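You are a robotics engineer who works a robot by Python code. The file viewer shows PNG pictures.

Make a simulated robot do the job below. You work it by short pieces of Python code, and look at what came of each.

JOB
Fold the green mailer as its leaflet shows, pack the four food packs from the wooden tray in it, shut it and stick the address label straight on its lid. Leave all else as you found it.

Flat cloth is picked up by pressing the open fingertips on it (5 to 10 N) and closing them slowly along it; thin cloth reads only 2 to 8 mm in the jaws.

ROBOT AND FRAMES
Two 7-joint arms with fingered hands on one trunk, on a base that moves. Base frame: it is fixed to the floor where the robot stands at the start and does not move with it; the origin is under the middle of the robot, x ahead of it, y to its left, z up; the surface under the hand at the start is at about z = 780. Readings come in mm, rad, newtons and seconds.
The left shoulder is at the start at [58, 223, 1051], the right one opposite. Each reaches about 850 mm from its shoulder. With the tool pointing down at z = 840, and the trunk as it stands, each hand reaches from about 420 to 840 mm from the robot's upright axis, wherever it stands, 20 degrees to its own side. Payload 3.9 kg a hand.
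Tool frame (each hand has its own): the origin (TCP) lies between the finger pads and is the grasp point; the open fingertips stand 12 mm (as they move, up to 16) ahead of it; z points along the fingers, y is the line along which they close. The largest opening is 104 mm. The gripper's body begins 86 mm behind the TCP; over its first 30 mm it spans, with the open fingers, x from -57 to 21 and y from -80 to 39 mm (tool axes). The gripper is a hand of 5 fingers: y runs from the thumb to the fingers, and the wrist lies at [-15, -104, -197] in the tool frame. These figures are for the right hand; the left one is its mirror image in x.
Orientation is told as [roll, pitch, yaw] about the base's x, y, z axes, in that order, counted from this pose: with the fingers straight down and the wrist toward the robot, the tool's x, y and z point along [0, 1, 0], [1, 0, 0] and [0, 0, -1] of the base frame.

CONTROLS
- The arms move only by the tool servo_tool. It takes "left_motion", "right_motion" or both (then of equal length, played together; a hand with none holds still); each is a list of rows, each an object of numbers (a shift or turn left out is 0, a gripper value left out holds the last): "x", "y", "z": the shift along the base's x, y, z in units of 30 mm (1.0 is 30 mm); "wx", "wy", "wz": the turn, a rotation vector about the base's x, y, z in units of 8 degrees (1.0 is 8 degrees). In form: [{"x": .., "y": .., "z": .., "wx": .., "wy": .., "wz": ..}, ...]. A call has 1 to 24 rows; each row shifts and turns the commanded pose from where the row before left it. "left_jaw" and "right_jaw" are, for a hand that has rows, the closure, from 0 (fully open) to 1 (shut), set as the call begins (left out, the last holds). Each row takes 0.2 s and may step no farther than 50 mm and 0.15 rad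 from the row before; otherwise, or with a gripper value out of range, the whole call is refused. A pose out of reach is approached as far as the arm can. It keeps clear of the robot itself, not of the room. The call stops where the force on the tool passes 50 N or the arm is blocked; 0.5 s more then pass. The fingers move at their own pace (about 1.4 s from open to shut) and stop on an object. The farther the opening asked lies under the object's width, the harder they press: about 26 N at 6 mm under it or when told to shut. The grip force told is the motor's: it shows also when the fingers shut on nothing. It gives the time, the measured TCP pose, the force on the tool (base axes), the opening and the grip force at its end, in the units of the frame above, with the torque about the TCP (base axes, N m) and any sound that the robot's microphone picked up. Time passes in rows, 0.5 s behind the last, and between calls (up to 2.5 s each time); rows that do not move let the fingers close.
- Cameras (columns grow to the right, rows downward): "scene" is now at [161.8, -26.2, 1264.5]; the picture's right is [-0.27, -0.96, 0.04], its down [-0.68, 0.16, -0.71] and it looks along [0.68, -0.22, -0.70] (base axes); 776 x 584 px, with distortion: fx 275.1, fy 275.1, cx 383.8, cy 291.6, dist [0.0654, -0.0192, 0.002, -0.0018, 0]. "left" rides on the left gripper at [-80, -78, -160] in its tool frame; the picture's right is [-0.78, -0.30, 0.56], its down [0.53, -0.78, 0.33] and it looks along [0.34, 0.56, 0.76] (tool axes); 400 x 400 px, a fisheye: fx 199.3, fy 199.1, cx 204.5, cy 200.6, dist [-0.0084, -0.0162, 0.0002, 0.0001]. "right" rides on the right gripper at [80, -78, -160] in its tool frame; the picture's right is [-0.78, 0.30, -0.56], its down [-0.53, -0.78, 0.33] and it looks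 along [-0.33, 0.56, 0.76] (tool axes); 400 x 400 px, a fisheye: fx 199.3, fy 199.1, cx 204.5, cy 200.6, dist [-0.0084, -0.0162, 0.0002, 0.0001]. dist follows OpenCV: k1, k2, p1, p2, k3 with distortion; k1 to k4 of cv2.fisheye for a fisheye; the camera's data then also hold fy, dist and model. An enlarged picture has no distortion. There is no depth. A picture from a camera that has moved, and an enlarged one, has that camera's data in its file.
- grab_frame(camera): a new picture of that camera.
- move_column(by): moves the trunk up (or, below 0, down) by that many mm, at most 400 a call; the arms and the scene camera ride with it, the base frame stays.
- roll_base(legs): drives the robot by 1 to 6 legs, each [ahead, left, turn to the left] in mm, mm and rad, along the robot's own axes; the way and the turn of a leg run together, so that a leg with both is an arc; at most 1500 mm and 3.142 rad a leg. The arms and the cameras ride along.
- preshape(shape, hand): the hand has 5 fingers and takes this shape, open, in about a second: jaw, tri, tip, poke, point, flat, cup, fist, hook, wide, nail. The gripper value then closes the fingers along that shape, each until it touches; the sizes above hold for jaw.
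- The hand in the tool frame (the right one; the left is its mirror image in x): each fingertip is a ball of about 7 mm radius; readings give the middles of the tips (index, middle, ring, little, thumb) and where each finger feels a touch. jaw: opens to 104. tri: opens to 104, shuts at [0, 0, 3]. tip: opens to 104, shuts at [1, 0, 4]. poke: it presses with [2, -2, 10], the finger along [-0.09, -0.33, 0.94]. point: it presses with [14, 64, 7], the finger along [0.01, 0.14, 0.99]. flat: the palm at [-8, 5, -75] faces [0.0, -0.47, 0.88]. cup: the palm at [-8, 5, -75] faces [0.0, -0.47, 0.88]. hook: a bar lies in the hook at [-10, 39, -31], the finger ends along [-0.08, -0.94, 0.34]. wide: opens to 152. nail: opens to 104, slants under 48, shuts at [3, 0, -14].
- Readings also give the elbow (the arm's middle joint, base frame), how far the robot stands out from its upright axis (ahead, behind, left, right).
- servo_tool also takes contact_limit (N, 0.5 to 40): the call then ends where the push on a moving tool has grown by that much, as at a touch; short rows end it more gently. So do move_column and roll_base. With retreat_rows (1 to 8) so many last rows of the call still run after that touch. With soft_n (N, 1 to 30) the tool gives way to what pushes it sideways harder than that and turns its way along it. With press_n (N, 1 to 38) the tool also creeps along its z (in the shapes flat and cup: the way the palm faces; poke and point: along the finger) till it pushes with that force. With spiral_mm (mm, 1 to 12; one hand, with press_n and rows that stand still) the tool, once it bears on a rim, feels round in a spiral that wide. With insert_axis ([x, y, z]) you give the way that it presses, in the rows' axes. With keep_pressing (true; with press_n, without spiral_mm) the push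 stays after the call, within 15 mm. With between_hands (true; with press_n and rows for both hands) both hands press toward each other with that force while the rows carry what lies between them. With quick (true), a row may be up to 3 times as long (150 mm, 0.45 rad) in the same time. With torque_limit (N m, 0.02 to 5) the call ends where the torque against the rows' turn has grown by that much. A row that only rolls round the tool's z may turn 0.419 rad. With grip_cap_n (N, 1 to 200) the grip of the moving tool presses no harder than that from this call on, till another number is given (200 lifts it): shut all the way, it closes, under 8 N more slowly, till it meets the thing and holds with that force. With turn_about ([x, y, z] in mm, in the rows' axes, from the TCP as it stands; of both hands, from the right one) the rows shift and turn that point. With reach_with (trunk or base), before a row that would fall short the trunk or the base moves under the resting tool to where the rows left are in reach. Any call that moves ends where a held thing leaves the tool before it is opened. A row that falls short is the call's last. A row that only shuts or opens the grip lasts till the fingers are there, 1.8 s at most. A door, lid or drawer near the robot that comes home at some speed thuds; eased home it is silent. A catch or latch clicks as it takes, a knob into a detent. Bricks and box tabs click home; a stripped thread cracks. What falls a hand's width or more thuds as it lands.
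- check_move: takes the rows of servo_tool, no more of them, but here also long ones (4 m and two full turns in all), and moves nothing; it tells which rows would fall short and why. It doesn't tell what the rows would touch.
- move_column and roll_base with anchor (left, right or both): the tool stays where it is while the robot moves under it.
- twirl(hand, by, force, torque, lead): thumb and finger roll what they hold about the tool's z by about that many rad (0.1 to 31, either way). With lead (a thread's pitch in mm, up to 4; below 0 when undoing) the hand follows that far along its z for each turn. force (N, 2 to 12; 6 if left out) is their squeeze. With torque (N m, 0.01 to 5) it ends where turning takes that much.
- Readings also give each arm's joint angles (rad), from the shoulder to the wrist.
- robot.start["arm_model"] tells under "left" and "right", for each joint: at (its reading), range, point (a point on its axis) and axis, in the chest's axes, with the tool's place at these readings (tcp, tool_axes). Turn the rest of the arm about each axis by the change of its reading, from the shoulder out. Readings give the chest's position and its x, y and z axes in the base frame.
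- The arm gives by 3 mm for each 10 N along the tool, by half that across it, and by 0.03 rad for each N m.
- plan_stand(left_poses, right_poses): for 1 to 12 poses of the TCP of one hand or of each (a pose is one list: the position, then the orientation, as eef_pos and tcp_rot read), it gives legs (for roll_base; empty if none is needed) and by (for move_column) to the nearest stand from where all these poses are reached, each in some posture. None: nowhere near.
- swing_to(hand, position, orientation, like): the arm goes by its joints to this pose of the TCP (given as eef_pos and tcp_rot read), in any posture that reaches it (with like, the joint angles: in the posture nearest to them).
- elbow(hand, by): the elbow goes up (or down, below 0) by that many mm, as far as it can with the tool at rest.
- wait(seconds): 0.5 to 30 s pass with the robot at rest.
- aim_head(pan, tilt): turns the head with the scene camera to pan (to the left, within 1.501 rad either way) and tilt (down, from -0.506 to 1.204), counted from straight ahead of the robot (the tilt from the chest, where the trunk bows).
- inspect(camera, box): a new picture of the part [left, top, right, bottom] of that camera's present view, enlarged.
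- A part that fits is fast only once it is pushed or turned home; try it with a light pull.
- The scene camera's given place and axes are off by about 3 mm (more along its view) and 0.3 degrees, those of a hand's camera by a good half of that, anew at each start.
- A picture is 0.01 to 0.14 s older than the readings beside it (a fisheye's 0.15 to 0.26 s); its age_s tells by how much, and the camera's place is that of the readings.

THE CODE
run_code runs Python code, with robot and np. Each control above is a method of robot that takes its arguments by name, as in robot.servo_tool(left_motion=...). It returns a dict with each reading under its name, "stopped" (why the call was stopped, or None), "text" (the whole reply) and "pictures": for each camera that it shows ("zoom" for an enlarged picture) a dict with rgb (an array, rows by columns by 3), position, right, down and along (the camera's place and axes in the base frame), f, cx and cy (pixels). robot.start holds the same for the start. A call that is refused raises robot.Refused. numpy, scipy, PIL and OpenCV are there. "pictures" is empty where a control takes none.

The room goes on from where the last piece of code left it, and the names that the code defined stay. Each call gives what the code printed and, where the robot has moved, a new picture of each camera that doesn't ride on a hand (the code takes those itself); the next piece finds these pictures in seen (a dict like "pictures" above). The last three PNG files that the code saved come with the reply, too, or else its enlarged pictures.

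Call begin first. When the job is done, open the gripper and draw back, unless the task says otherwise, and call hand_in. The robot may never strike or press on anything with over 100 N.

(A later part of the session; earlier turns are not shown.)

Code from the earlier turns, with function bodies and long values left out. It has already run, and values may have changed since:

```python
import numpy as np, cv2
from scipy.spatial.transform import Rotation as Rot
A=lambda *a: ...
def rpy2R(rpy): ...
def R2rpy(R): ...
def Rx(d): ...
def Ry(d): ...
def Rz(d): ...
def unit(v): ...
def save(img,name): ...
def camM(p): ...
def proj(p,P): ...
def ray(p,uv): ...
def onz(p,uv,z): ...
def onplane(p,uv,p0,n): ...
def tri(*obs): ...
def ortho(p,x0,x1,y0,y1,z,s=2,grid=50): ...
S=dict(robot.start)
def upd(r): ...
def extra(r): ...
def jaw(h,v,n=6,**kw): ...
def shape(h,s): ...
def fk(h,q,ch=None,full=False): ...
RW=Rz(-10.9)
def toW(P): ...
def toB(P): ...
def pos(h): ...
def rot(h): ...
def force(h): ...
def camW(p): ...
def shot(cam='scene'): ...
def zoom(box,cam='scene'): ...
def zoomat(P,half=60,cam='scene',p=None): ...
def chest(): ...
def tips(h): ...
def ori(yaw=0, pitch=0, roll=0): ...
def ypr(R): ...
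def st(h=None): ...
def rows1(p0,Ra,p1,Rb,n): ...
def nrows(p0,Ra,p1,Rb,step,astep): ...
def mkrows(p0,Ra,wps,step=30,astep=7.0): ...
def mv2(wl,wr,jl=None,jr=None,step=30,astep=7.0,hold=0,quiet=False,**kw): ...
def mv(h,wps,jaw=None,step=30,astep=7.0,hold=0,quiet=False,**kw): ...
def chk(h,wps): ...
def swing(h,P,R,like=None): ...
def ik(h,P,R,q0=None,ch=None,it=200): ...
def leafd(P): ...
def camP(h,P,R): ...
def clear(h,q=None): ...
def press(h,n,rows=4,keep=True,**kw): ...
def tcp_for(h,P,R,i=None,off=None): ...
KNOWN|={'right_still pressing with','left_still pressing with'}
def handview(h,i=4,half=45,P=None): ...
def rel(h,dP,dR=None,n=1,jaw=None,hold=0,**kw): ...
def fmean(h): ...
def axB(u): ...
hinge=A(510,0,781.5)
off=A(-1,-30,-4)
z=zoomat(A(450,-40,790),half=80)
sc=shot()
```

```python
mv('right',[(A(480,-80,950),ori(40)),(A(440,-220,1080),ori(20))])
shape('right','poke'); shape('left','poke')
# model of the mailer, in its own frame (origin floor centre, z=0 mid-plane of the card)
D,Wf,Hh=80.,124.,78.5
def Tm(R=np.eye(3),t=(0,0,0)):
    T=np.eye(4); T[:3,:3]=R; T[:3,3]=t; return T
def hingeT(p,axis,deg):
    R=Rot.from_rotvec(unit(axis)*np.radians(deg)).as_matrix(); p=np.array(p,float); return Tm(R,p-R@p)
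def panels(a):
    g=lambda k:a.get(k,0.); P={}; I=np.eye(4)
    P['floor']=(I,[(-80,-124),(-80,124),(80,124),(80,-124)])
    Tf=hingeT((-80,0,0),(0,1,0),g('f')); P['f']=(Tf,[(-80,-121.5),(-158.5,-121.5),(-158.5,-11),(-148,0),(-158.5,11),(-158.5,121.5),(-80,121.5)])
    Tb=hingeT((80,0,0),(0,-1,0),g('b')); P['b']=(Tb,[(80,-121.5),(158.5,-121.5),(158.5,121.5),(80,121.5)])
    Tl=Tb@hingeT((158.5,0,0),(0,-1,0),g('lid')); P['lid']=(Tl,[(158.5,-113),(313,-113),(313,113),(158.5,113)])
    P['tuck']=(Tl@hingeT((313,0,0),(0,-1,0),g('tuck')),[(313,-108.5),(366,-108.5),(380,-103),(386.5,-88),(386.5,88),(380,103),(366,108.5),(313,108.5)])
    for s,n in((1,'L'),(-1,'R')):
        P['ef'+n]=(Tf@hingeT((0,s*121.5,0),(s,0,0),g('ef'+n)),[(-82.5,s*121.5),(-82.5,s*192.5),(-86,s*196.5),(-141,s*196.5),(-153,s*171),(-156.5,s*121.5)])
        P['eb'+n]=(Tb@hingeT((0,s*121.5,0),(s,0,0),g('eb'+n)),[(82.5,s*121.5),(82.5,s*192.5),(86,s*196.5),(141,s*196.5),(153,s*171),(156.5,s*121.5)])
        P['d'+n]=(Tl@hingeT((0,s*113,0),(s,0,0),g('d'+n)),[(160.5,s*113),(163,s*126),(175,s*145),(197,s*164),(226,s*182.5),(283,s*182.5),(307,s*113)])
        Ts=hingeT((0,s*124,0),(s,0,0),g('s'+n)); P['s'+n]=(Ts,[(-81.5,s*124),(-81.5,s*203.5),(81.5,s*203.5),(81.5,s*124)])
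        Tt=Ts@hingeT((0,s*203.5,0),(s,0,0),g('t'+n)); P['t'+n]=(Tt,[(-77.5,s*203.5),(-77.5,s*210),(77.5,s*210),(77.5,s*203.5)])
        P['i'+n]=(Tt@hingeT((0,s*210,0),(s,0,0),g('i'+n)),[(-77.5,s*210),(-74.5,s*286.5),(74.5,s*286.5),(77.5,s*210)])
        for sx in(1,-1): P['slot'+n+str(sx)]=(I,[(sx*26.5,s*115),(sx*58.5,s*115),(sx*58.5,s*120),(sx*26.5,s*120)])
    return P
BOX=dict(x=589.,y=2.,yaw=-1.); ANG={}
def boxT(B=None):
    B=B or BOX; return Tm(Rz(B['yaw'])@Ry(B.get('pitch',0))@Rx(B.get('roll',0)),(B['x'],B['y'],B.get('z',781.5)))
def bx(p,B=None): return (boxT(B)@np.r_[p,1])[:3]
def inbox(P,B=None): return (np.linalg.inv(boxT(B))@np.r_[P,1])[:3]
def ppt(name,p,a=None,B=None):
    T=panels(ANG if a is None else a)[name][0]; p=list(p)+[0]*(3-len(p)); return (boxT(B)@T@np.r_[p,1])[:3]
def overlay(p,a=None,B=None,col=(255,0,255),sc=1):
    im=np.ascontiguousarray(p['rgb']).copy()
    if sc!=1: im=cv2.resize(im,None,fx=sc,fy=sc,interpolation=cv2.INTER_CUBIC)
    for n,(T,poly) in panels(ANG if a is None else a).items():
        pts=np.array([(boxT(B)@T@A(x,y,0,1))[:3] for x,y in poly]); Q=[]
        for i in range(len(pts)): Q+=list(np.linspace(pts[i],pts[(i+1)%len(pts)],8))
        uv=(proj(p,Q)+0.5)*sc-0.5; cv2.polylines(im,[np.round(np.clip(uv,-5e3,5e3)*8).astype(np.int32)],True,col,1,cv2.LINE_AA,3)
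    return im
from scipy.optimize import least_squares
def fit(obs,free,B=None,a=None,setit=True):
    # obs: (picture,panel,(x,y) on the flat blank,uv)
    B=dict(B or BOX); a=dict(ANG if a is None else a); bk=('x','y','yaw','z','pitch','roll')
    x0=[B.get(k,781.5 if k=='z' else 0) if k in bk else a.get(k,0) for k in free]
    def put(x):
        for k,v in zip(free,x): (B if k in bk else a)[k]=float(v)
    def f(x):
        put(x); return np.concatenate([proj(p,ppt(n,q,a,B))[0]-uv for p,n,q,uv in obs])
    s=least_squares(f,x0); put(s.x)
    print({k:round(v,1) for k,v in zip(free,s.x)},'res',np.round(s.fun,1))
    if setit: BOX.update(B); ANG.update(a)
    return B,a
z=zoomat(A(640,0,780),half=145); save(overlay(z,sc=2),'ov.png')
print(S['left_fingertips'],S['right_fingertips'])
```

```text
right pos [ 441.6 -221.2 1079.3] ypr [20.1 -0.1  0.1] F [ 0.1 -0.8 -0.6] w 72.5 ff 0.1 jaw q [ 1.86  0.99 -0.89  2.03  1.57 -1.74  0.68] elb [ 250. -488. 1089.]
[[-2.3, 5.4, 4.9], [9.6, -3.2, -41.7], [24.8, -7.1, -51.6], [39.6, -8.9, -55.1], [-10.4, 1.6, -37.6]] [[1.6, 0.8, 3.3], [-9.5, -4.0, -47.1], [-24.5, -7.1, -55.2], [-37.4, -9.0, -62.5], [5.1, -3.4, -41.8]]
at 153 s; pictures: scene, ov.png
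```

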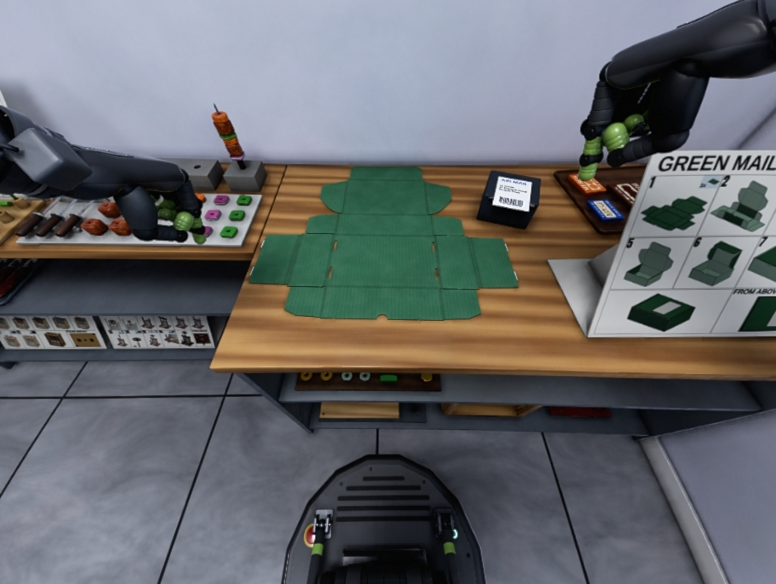

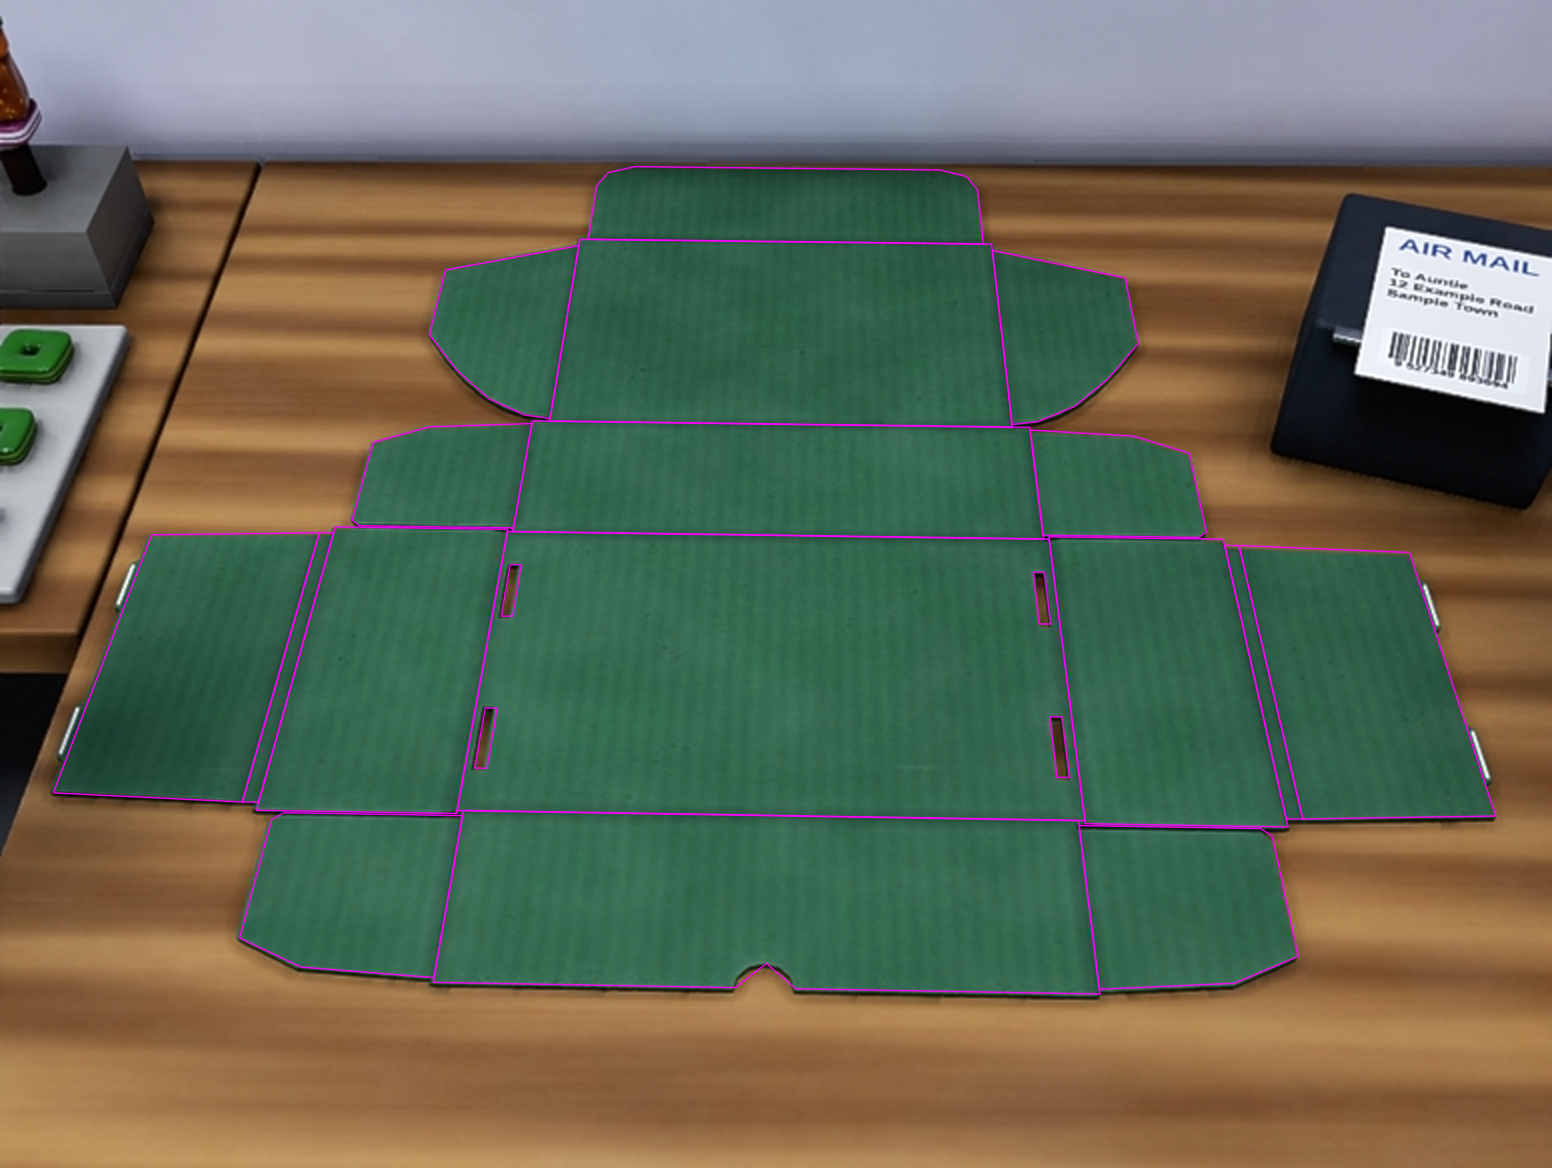

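```python
RL=ori(-28,10); RR=ori(28,10)
def tp(h,P,R,i=0): return (tcp_for(h,P,R,i),R)
mv2([tp('left',A(560,170,930),RL)],[tp('right',A(560,-130,960),RR)]); print(clear('right'))
mv2([tp('left',A(660,160,880),RL)],[tp('right',A(660,-140,880),RR)]); print(clear('right'))
q,e1,e2,pts=ik('right',*tp('right',bx([168,-155,6]),RR)); print(q,e1,pts[3],clear('right',q))
mv2([tp('left',bx([168,155,25]),RL)],[tp('right',bx([168,-155,25]),RR)]); print(clear('right'))
print(inbox(tips('left')[0]),inbox(tips('right')[0]))
```

```text
left pos [553.5 177.  935. ] ypr [-28.4   9.7   0. ] F [-0.6 -0.5  0.5] w 0.1 ff 0.0 poke q [ 1.53  0.95 -1.11  1.96  1.19 -1.16  0.5 ] elb [ 262.  480. 1021.]
right pos [ 559.3 -132.5  962. ] ypr [27.8  9.7 -0.1] F [0.7 0.4 0.2] w 0.0 ff 0.1 poke q [ 1.57  0.81 -1.07  1.93  1.15 -1.28  0.58] elb [ 298. -447. 1022.]
{'upper': (146, 184), 'fore': (118, 186), 'wrist': (166, 245), 'cam': (261, 296)}
left pos [658.5 160.5 883.3] ypr [-28.    9.7   0. ] F [ 0.1  0.1 -0.9] w 0.1 ff 0.1 poke q [ 1.48  0.71 -1.15  1.52  1.14 -1.02  0.3 ] elb [313. 425. 996.]
right pos [ 659.4 -142.4  883.5] ypr [28.  10.  -0.2] F [ 1.1 -0.7 -0.1] w 0.0 ff 0.1 poke q [ 1.47  0.68 -1.14  1.53  1.09 -1.04  0.33] elb [ 320. -411.  991.]
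{'upper': (109, 151), 'fore': (47, 153), 'wrist': (110, 167), 'cam': (219, 217)}
[ 1.42  0.42 -1.15  0.9   1.25 -0.79 -0.12] 0.08632048285152111 [ 354.52 -338.45  963.95] {'upper': (71, 124), 'fore': (22, 126), 'wrist': (138, 72), 'cam': (232, 123)}
left pos [759.4 156.6 809.1] ypr [-28.1  10.1  -0.1] F [ 0.2 -0.1 -0.4] w 0.1 ff 0.1 poke q [ 1.46  0.41 -1.16  0.88  1.27 -0.8  -0.12] elb [360. 338. 979.]
right pos [ 754.7 -156.   811.9] ypr [28.1 10.4  0.1] F [ 0.4 -1.2 -0.2] w 0.0 ff 0.0 poke q [ 1.44  0.44 -1.14  0.94  1.23 -0.82 -0.08] elb [ 350. -344.  972.]
{'upper': (74, 133), 'fore': (23, 135), 'wrist': (131, 93), 'cam': (228, 144)}
[168.03 155.13  24.1 ] [ 168.87 -153.01   27.3 ]
at 159 s; pictures: scene
```

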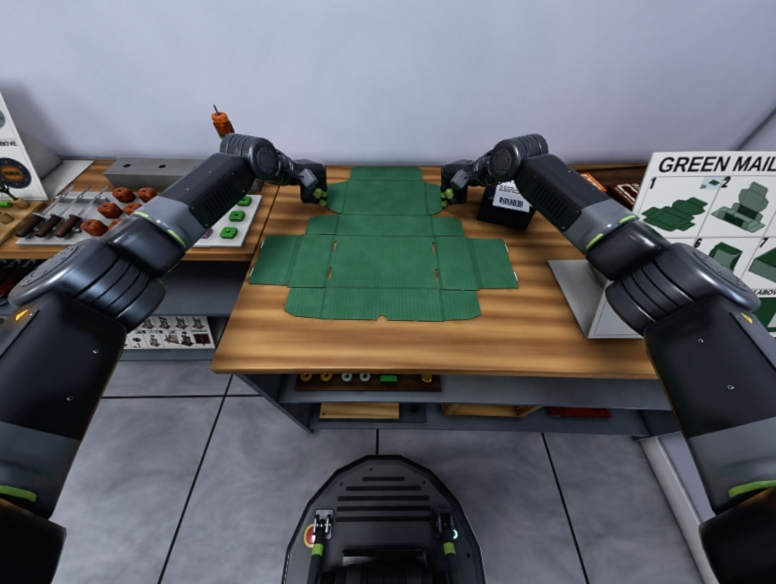

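```python
mv2([tp('left',bx([165,144,14]),RL)],[tp('right',bx([165,-144,14]),RR)],quiet=True)
mv2([tp('left',bx([165,144,12]),RL)],[tp('right',bx([165,-144,12]),RR)],quiet=True)
for h in('left','right'):
    rel(h,A(0,0,-12),n=8,contact_limit=2.5); print(inbox(tips(h)[0]),S[h+'_touch'],force(h))
z=zoomat(bx([160,0,0]),half=90); save(z['rgb'],'z.png')
```

```text
STOPPED stopped in row 8 (left hand): the force on the tool changed by as much as was asked; the commanded pose now lies on the row's line, as far along as the tool got
[164.53 146.12   5.2 ] [[-5.0, 4.8, 11.4], None, None, None, None] [1.   0.09 1.3 ]
STOPPED stopped in row 5 (right hand): the force on the tool changed by as much as was asked; the commanded pose now lies on the row's line, as far along as the tool got
[ 163.37 -144.03    7.74] [[5.6, 2.9, 10.0], None, None, None, None] [0.71 0.03 2.1 ]
at 165 s; pictures: scene, z.png
```

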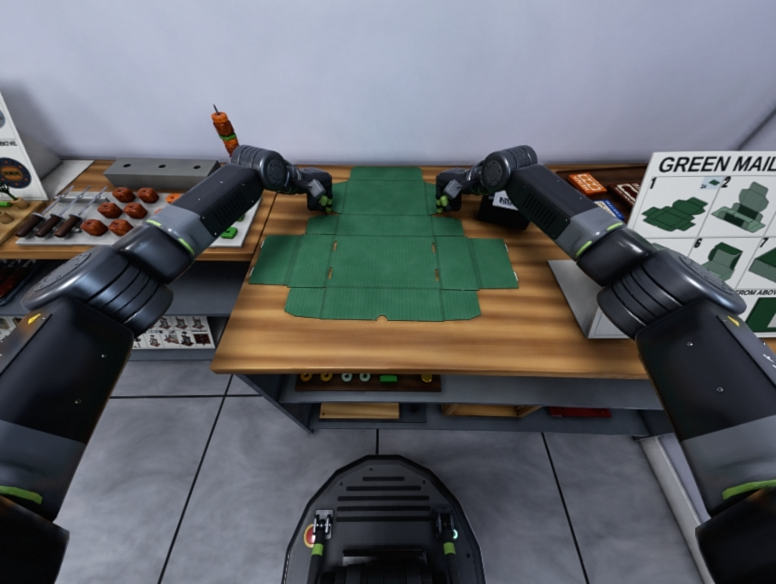

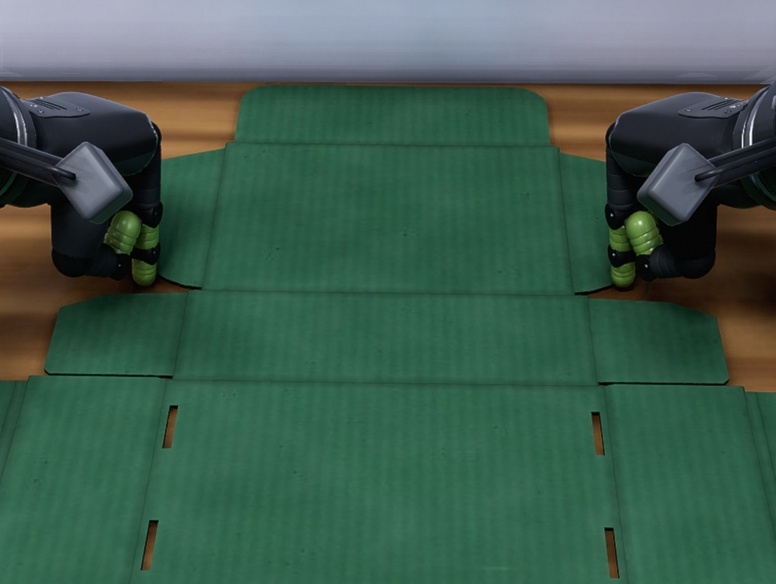

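```python
def rel2(dl,dr,n=1,Rl=None,Rr=None,hold=0,jl=None,jr=None,**kw):
    I=np.eye(3); a=dict(left_motion=rows1(A(0,0,0),I,dl,I if Rl is None else Rl,n)+[dict(x=0.)]*hold,right_motion=rows1(A(0,0,0),I,dr,I if Rr is None else Rr,n)+[dict(x=0.)]*hold)
    if jl is not None: a['left_jaw']=float(jl)
    if jr is not None: a['right_jaw']=float(jr)
    r=upd(robot.servo_tool(**a,**kw))
    if r['stopped']: print('STOPPED',r['stopped'])
    for h in('left','right'): S[h+'_touch']=r.get(h+'_touch')
    for l in r['text'].split('\n'):
        if 'sound' in l or 'heard' in l or 'reach' in l or 'click' in l: print('   >',l)
    return r
r=rel2(A(-36,0,0),A(-33,5,0),n=12,press_n=2.5,insert_axis=[0,0,-1]); st(); print(tips('left')[0],tips('right')[0])
z=zoomat(bx([80,0,0]),half=130); save(overlay(z,B=dict(BOX,x=BOX['x']-30),sc=1.5),'z.png')
```

```text
left pos [720.1 146.2 789.8] ypr [-27.9  10.1   0.1] F [1.2 0.2 1.3] w 0.1 ff 0.1 poke q [ 1.38  0.51 -1.18  1.15  1.13 -0.8   0.1 ] elb [339. 370. 958.]
right pos [ 717.6 -142.4  789.5] ypr [27.9 10.4  0. ] F [ 0.9 -1.3  2.8] w 0.0 ff 0.1 poke q [ 1.36  0.52 -1.16  1.17  1.1  -0.81  0.12] elb [ 335. -366.  955.]
[717.27 144.12 787.69] [ 718.03 -139.76  786.14]
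at 168 s; pictures: scene, z.png
```

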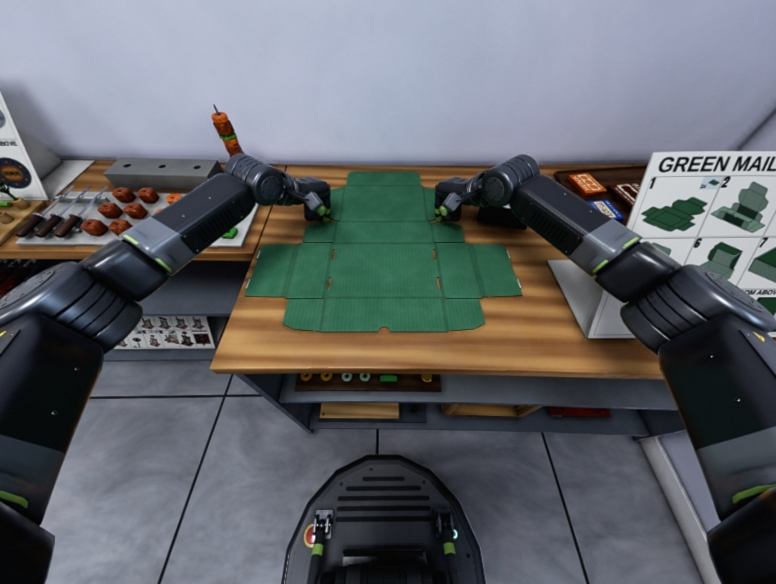

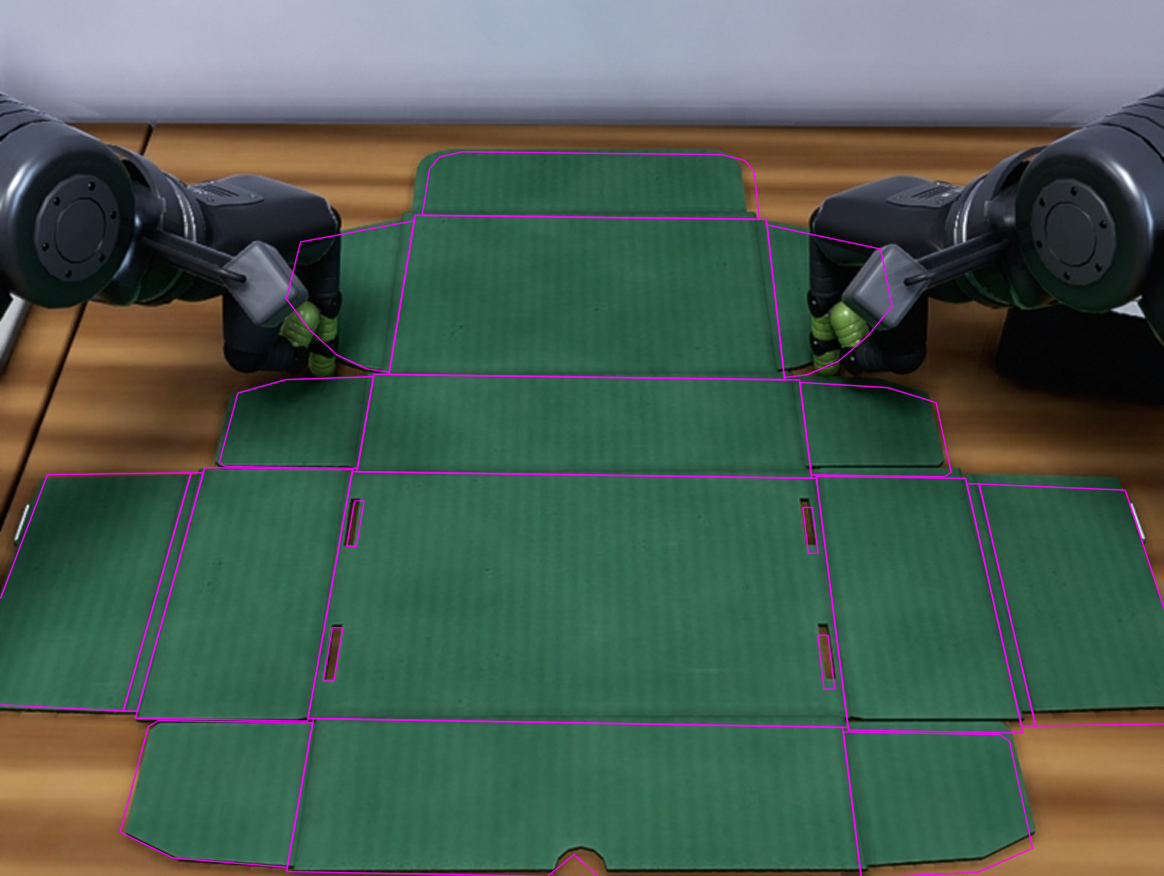

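```python
r=rel2(A(-106,30,0),A(-106,36,0),n=24,press_n=2.5,insert_axis=[0,0,-1]); st(); print(tips('left')[0],tips('right')[0])
r=rel2(A(2,2,30),A(2,-2,30),n=4)
mv2([(A(560,220,900),None),(A(480,250,1000),ori(-25))],[(A(560,-130,900),None),(A(480,-180,1000),ori(25))])
r=upd(robot.roll_base(legs=[[-125,30,0]])); extra(r); print(r['stopped'],toW(list(S['robot x, y, heading'][:2])+[0]),S['robot x, y, heading'])
BOX.update(x=455,y=38,yaw=0)
z=zoomat(bx([50,0,0]),half=145); save(overlay(z,sc=2),'ov.png')
```

```text
left pos [614.1 178.3 789.2] ypr [-27.9  10.3  -0.1] F [0.6 0.  3. ] w 0.1 ff 0.0 poke q [ 1.24  0.83 -1.15  1.69  0.97 -0.86  0.38] elb [270. 455. 951.]
right pos [ 610.5 -106.8  789.2] ypr [27.8 10.3  0. ] F [ 0.3 -0.6  0.7] w 0.0 ff 0.2 poke q [ 1.23  0.68 -1.15  1.71  0.81 -0.96  0.53] elb [ 297. -414.  933.]
[612.9  176.68 787.23] [ 609.15 -105.13  787.09]
left pos [ 480.4  249.6 1001.1] ypr [-25.3   0.2   0. ] F [ 0.3 -0.6 -0.2] w 0.1 ff 0.0 poke q [ 1.62  1.1  -0.94  2.01  1.47 -1.49  0.44] elb [ 222.  508. 1047.]
right pos [ 481.3 -179.6 1000.3] ypr [25.2 -0.2  0. ] F [-0.1  0.4 -0.5] w 0.0 ff 0.0 poke q [ 1.62  0.91 -0.92  2.05  1.37 -1.59  0.62] elb [ 272. -472. 1044.]
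None [-121.54   32.5     0.  ] [-101.9, 128.2, -0.187]
at 179 s; pictures: scene, ov.png
```

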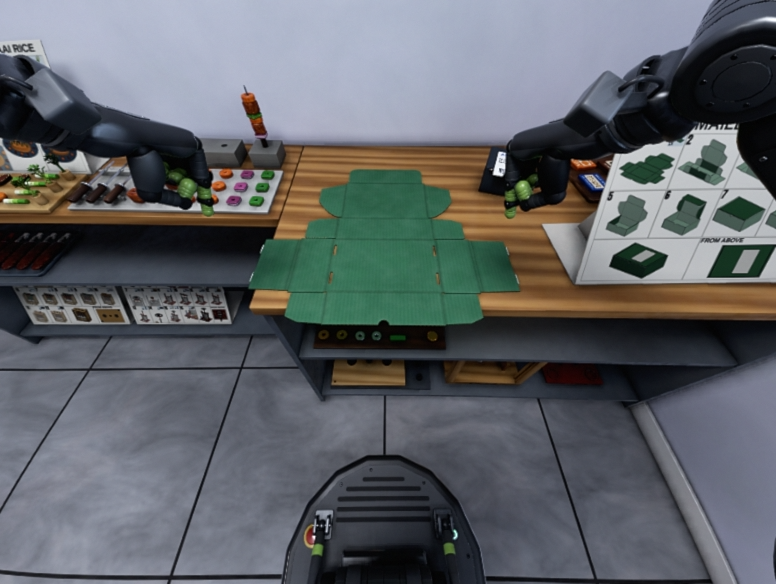

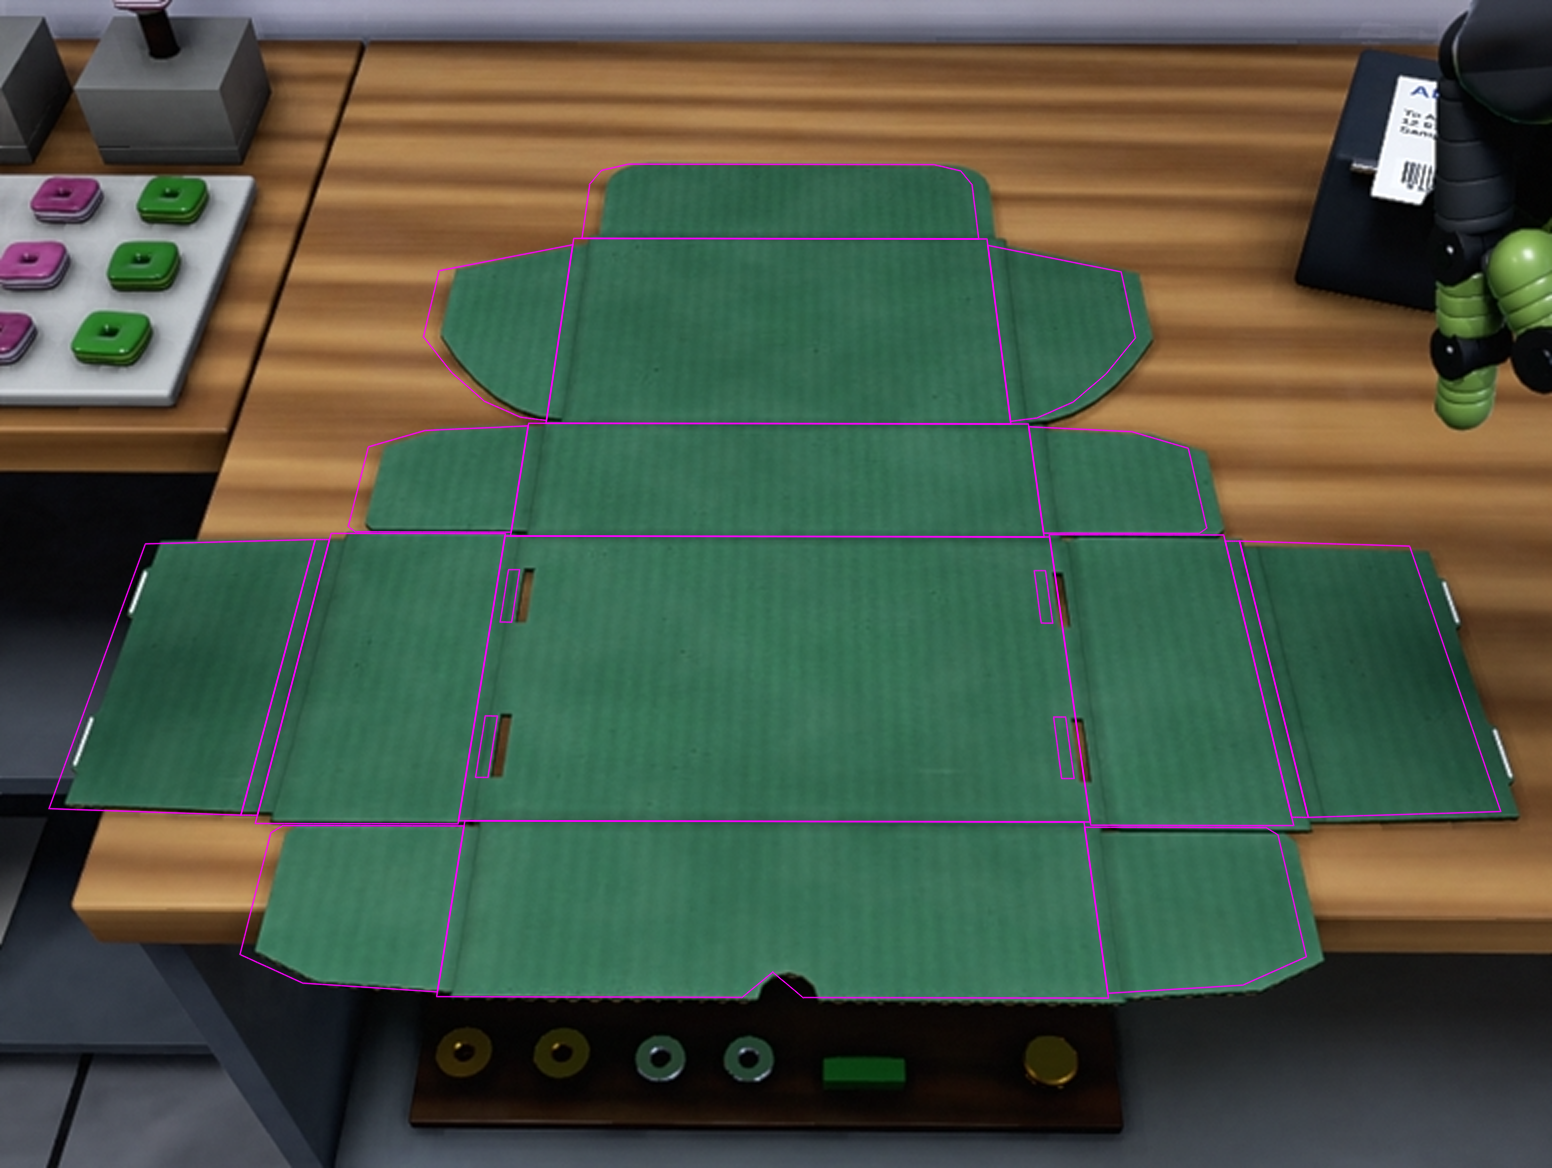

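```python
U=lambda u,v,s=2:(A(u,v)+0.5)/s-0.5
fit([(z,'iL',(-74.5,286.5),U(66,805)),(z,'iR',(-74.5,-286.5),U(1517,817)),(z,'lid',(313,-113),U(1005,240)),(z,'lid',(313,113),U(590,239))],['x','y','yaw'])
shape('right','jaw'); shape('left','nail')
RR=ori(70)
mv('right',[(bx([10,-60,150]),ori(50)),(bx([22,-55,35]),RR)],jaw=0.3); print(clear('right'))
rel('right',A(0,0,-25),n=10,contact_limit=4); press('right',22)
print(inbox(tips('right')[0]),inbox(tips('right')[3]),inbox(tips('right')[4]))
RL=ori(-15,28)
jaw('left',0.5,n=5)
chk('left',[tp('left',bx([-185,60,60]),RL,4),tp('left',bx([-185,60,-14]),RL,4),tp('left',bx([-140,60,-12]),RL,4)])
print(ik('left',*tp('left',bx([-185,60,-14]),RL,4)))
```

```text
{'x': np.float64(454.3), 'y': np.float64(31.2), 'yaw': np.float64(-0.5)} res [-0.3 -0.1  0.6  0.1 -0.6  0.1  0.2 -0.7]
right pos [476.8 -24.6 814.9] ypr [69.8  0.1 -0.1] F [0.1 0.2 0. ] w 73.9 ff 0.1 jaw q [ 1.36  0.44 -1.07  1.32  1.46 -1.21 -0.5 ] elb [ 220. -313.  953.]
{'upper': (185, 116), 'fore': (157, 118), 'wrist': (210, 104), 'cam': (293, 164)}
STOPPED stopped in row 10 (right hand): the force on the tool changed by as much as was asked; the commanded pose now lies on the row's line, as far along as the tool got
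   > right_touch: [-, [-8.7, 41.5, 11.1], -, -, [3.8, -51.1, 10.6]]
right pos [477.  -22.4 793.2] ypr [69.9  0.4 -0.5] F [-1.8 -1.3 20.3] w 70.2 ff 0.0 jaw q [ 1.32  0.43 -1.08  1.29  1.43 -1.18 -0.53] elb [ 219. -312.  943.]
[ 31.2  -10.8    8.74] [ 76.41 -28.57  24.77] [  7.89 -96.77   8.58]
   > right_touch: [[9.0, 45.5, 10.2], [-8.1, 41.6, 10.5], -, -, [4.0, -51.0, 10.6]]
every row is in reach
left fingertips at the last pose, as now bent (base frame): [[392.0, 78.0, 800.0], [352.0, 108.0, 814.0], [353.0, 125.0, 820.0], [354.0, 137.0, 826.0], [339.0, 104.0, 769.0]]
(array([ 0.91,  0.68, -1.42,  2.37, -0.24, -1.41,  1.31]), np.float64(0.001226893375512088), np.float64(0.0001245746048389757), array([[ -67.8 ,  187.08, 1056.13],
       [ -68.04,  256.58, 1055.93],
       [ -16.04,  318.23,  999.76],
       [ 115.83,  446.72,  861.61],
       [ 130.42,  349.06,  864.23],
       [ 129.55,  146.14,  897.51],
       [ 177.75,  133.21,  874.3 ]]))
at 191 s; pictures: scene
```

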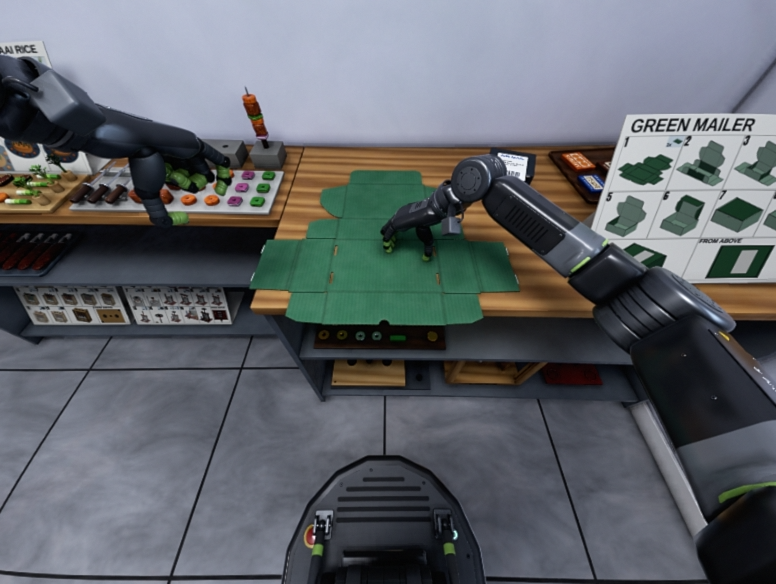

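```python
KNOWN|={'right_touch','left_touch'}
def upd(r):
    for h in('left','right'):
        if 'left_eef_pos' in r: S[h+'_touch']=None; S[h+'_mean force']=r.get(h+'_wrist_force')
    for k,v in r.items():
        if k not in('pictures',): S[k]=v
    return r
RL=ori(-12,28)
mv('left',[tp('left',bx([-150,150,150]),ori(-20,10),4),tp('left',bx([-185,72,60]),RL,4),tp('left',bx([-185,72,-14]),RL,4)])
mv('left',[tp('left',bx([-148,72,-13]),RL,4)],step=8,contact_limit=4)
print(inbox(tips('left')[4]))
def fw(th,r=68,y=72,o=8.5): return ppt('f',(-80-r,y,-o),dict(f=th))
for th in [5,10,15,20,30,45]:
    R=ori(-12,28-th*0.25)
    mv('left',[tp('left',fw(th),R,4)],step=5,hold=3,quiet=True)
    F=fmean('left'); print(th,inbox(tips('left')[4]),'F',F,'Ft',round(-F@A(np.sin(np.radians(th)),0,np.cos(np.radians(th))),2),S['left_touch'])
z=zoomat(bx([-40,0,0]),half=130); save(overlay(z,dict(f=45),sc=1.5),'ov.png')
```

```text
left pos [307.   96.4 771.9] ypr [-12.2  27.8   0.1] F [-0.   0.1 -0.3] w 52.3 ff 0.0 nail q [ 1.01  0.71 -1.53  2.39 -0.23 -1.47  1.42] elb [129. 451. 884.]
left pos [341.3  97.7 774.6] ypr [-11.7  28.5  -0.3] F [ 0.4 -0.  -0.2] w 52.3 ff 0.2 nail q [ 1.05  0.71 -1.49  2.3  -0.18 -1.38  1.42] elb [139. 454. 893.]
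[-148.49   72.19  -12.07]
5 [-148.14   71.46   -3.36] F [-0.08 -0.39 -1.07] Ft 1.07 [None, None, None, None, [-0.1, -33.0, -18.6]]
10 [-148.21   73.89    2.65] F [ 0.03 -0.98 -2.59] Ft 2.55 [None, None, None, None, [0.4, -30.8, -17.6]]
15 [-149.53   70.53    9.29] F [ 0.07  1.07 -3.73] Ft 3.59 [None, None, None, None, [-0.7, -30.5, -17.1]]
20 [-147.06   70.02   15.94] F [-1.57  1.24 -4.29] Ft 4.57 [None, None, None, None, [-2.2, -30.0, -16.1]]
30 [-142.03   71.91   25.85] F [-1.64 -0.32 -4.67] Ft 4.86 [None, None, None, None, [-2.4, -29.2, -16.2]]
45 [-135.76   72.65   41.85] F [-1.5  -0.09 -4.29] Ft 4.09 [None, None, None, None, [-1.8, -28.5, -15.0]]
at 205 s; pictures: scene, ov.png
```

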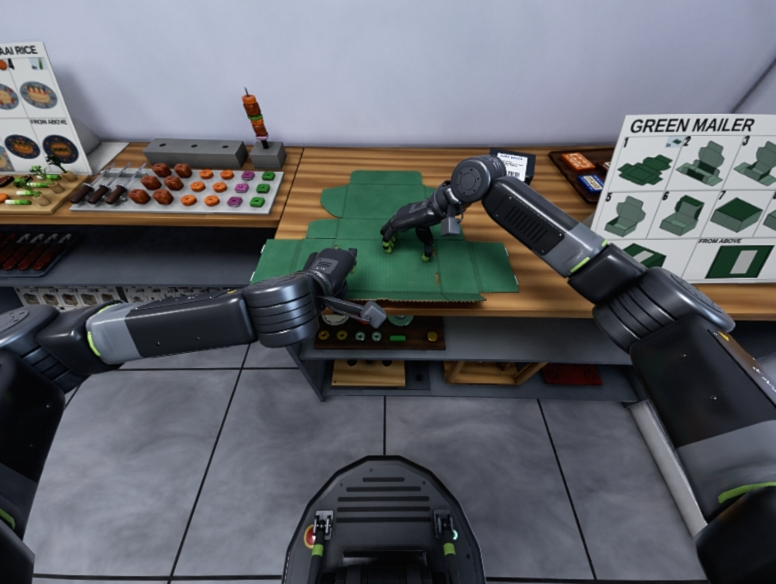

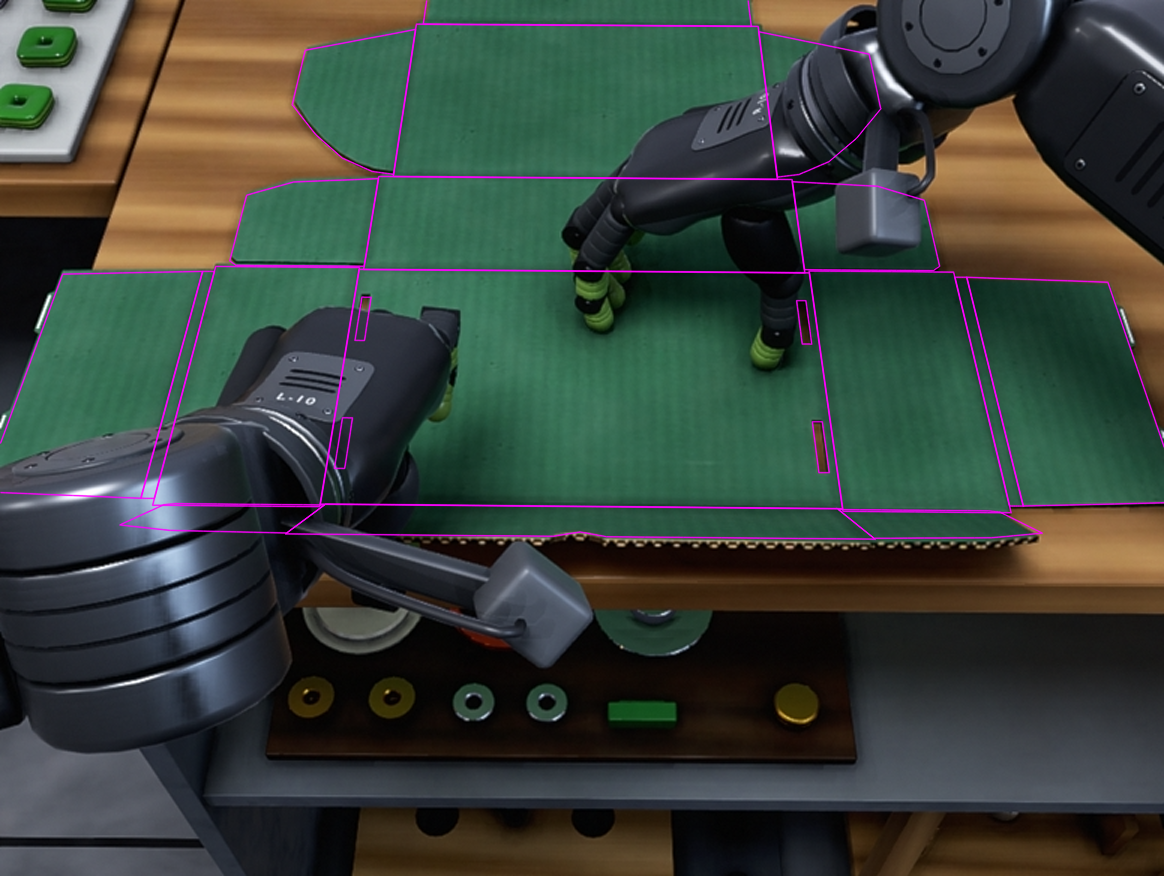

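```python
for th in [55,65,75,85,95,102,108,102,96,90,84,76]:
    R=ori(-10,max(28-th*0.3,0))
    mv('left',[tp('left',fw(th),R,4)],step=6,hold=3,quiet=True)
    F=fmean('left'); print(th,inbox(tips('left')[4]),'F',F,'Ft',round(-F@A(np.sin(np.radians(th)),0,np.cos(np.radians(th))),2),S['left_touch'])
z=zoomat(bx([-40,0,0]),half=130); save(overlay(z,dict(f=90),sc=1.5),'ov.png')
```

```text
55 [-125.4    73.62   51.27] F [-2.34  0.12 -3.76] Ft 4.08 [None, None, None, None, [-1.7, -28.3, -15.3]]
65 [-116.91   71.02   58.34] F [-3.09  0.7  -3.26] Ft 4.18 [None, None, None, None, [-1.1, -29.0, -13.5]]
75 [-105.98   70.81   63.75] F [-3.08  0.84 -2.1 ] Ft 3.51 [None, None, None, None, [-2.3, -28.0, -13.2]]
85 [-93.33  72.68  66.6 ] F [-3.57 -0.28 -2.05] Ft 3.74 [None, None, None, None, [-0.4, -29.0, -13.3]]
95 [-82.8   73.39  68.56] F [-3.29 -0.45 -1.5 ] Ft 3.15 [None, None, None, None, [-1.3, -28.4, -11.7]]
102 [-73.53  71.64  68.87] F [-3.21  0.51 -0.83] Ft 2.97 [None, None, None, None, [0.8, -28.1, -11.2]]
108 [-67.83  71.89  67.06] F [-3.48  0.24  0.19] Ft 3.37 [None, None, None, None, [1.5, -29.0, -5.7]]
102 [-73.15  72.01  67.53] F [-1.68  0.73  0.52] Ft 1.75 [None, None, None, None, [-0.5, -28.2, -10.3]]
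96 [-81.82  71.41  69.34] F [-1.64  0.4   0.56] Ft 1.69 [None, None, None, None, [-1.2, -27.9, -11.3]]
90 [-88.45  72.57  67.18] F [-1.15  0.03  0.17] Ft 1.15 [None, None, None, None, [-1.0, -26.9, -12.5]]
84 [-95.52  71.83  66.53] F [-0.81 -0.08  0.25] Ft 0.78 [None, None, None, None, [-0.4, -26.5, -12.6]]
76 [-105.8    72.51   64.5 ] F [-0.27 -0.14  0.17] Ft 0.22 None
at 220 s; pictures: scene, ov.png
```

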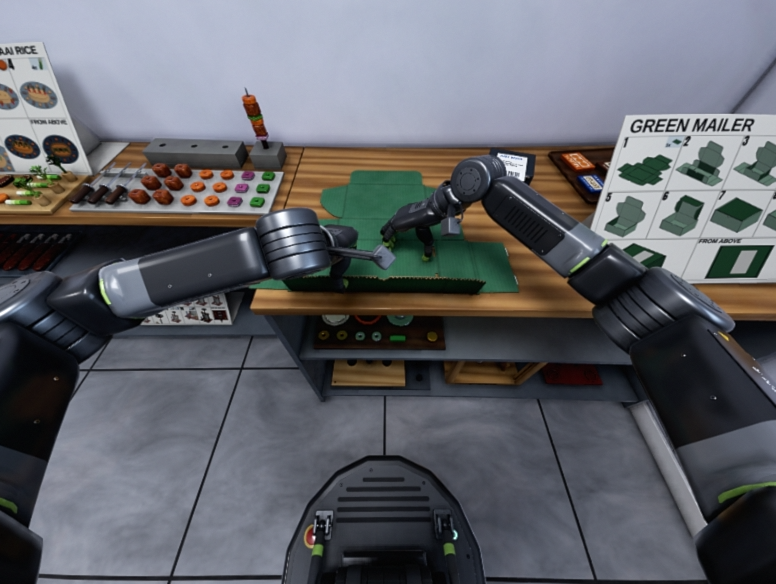

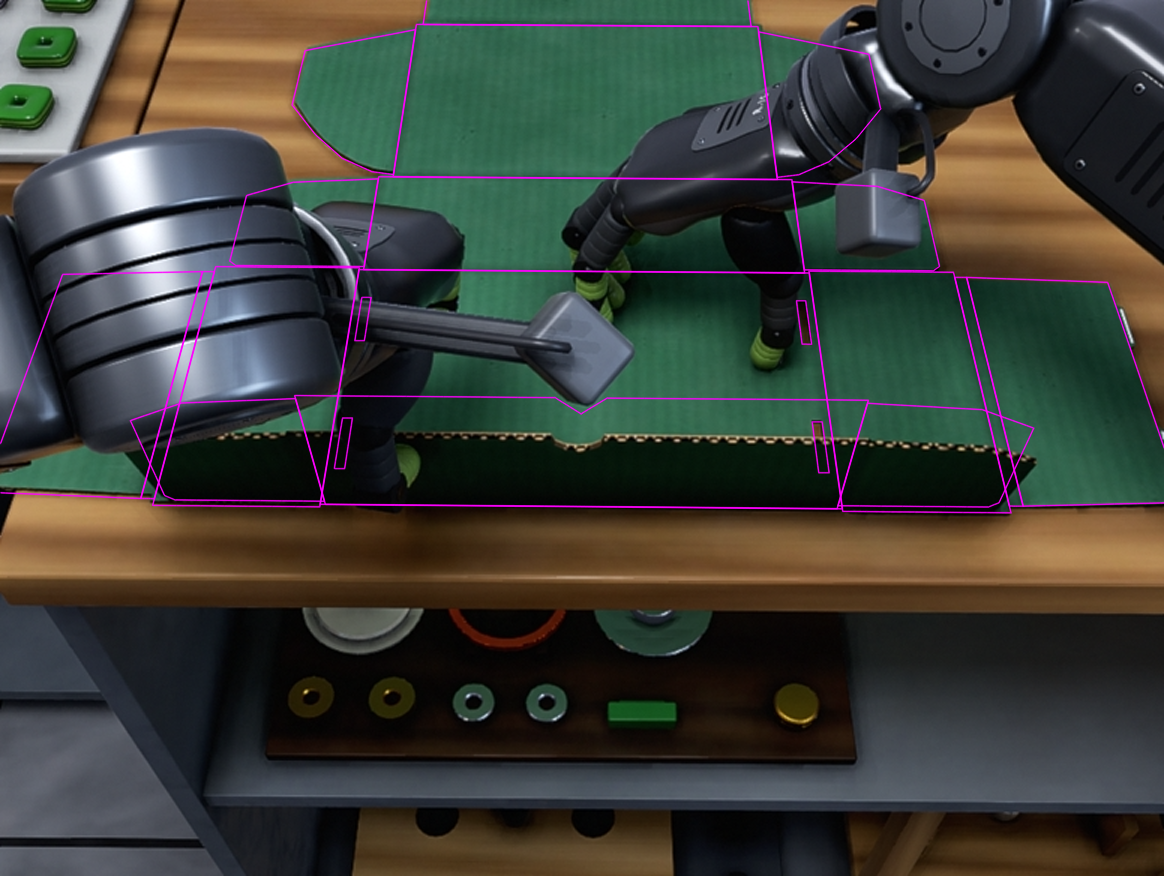

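```python
def foldf(ths):
  for th in ths:
    R=ori(-10,28-th*0.32)
    mv('left',[tp('left',fw(th,r=67),R,4)],step=6,hold=3,quiet=True)
    F=fmean('left'); print(th,inbox(tips('left')[4]),'F',F,'Ft',round(-F@A(np.sin(np.radians(th)),0,np.cos(np.radians(th))),2),S['left_touch'])
foldf([95,108,116,123,112,100,92,80])
z=zoomat(bx([-40,0,0]),half=130); save(overlay(z,dict(f=90),sc=1.5),'ov.png')
```

```text
95 [-82.64  72.6   68.12] F [-1.64  0.09  0.49] Ft 1.67 [None, None, None, None, [1.0, -29.2, -12.9]]
108 [-67.33  74.06  66.59] F [-2.84  0.26  0.7 ] Ft 2.92 [None, None, None, None, [0.8, -28.5, -10.8]]
116 [-58.95  69.42  62.98] F [-2.83  1.65  1.13] Ft 3.04 [None, None, None, None, [-0.4, -28.5, -7.1]]
123 [-52.32  71.29  61.29] F [-4.12 -0.23  0.52] Ft 3.74 [None, None, None, None, [-1.0, -29.9, -3.6]]
112 [-60.19  71.82  68.19] F [-1.9  -0.64  0.62] Ft 2.0 [None, None, None, None, [1.5, -28.1, -8.3]]
100 [-77.49  70.76  63.55] F [-0.79  0.34  0.69] Ft 0.9 [None, None, None, None, [-1.6, -26.7, -11.6]]
92 [-85.85  72.68  67.96] F [-0.34 -0.31  0.03] Ft 0.34 [None, None, None, None, [-1.4, -27.1, -12.0]]
80 [-99.2   71.1   63.71] F [-0.26 -0.11 -0.21] Ft 0.3 None
at 231 s; pictures: scene, ov.png
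```

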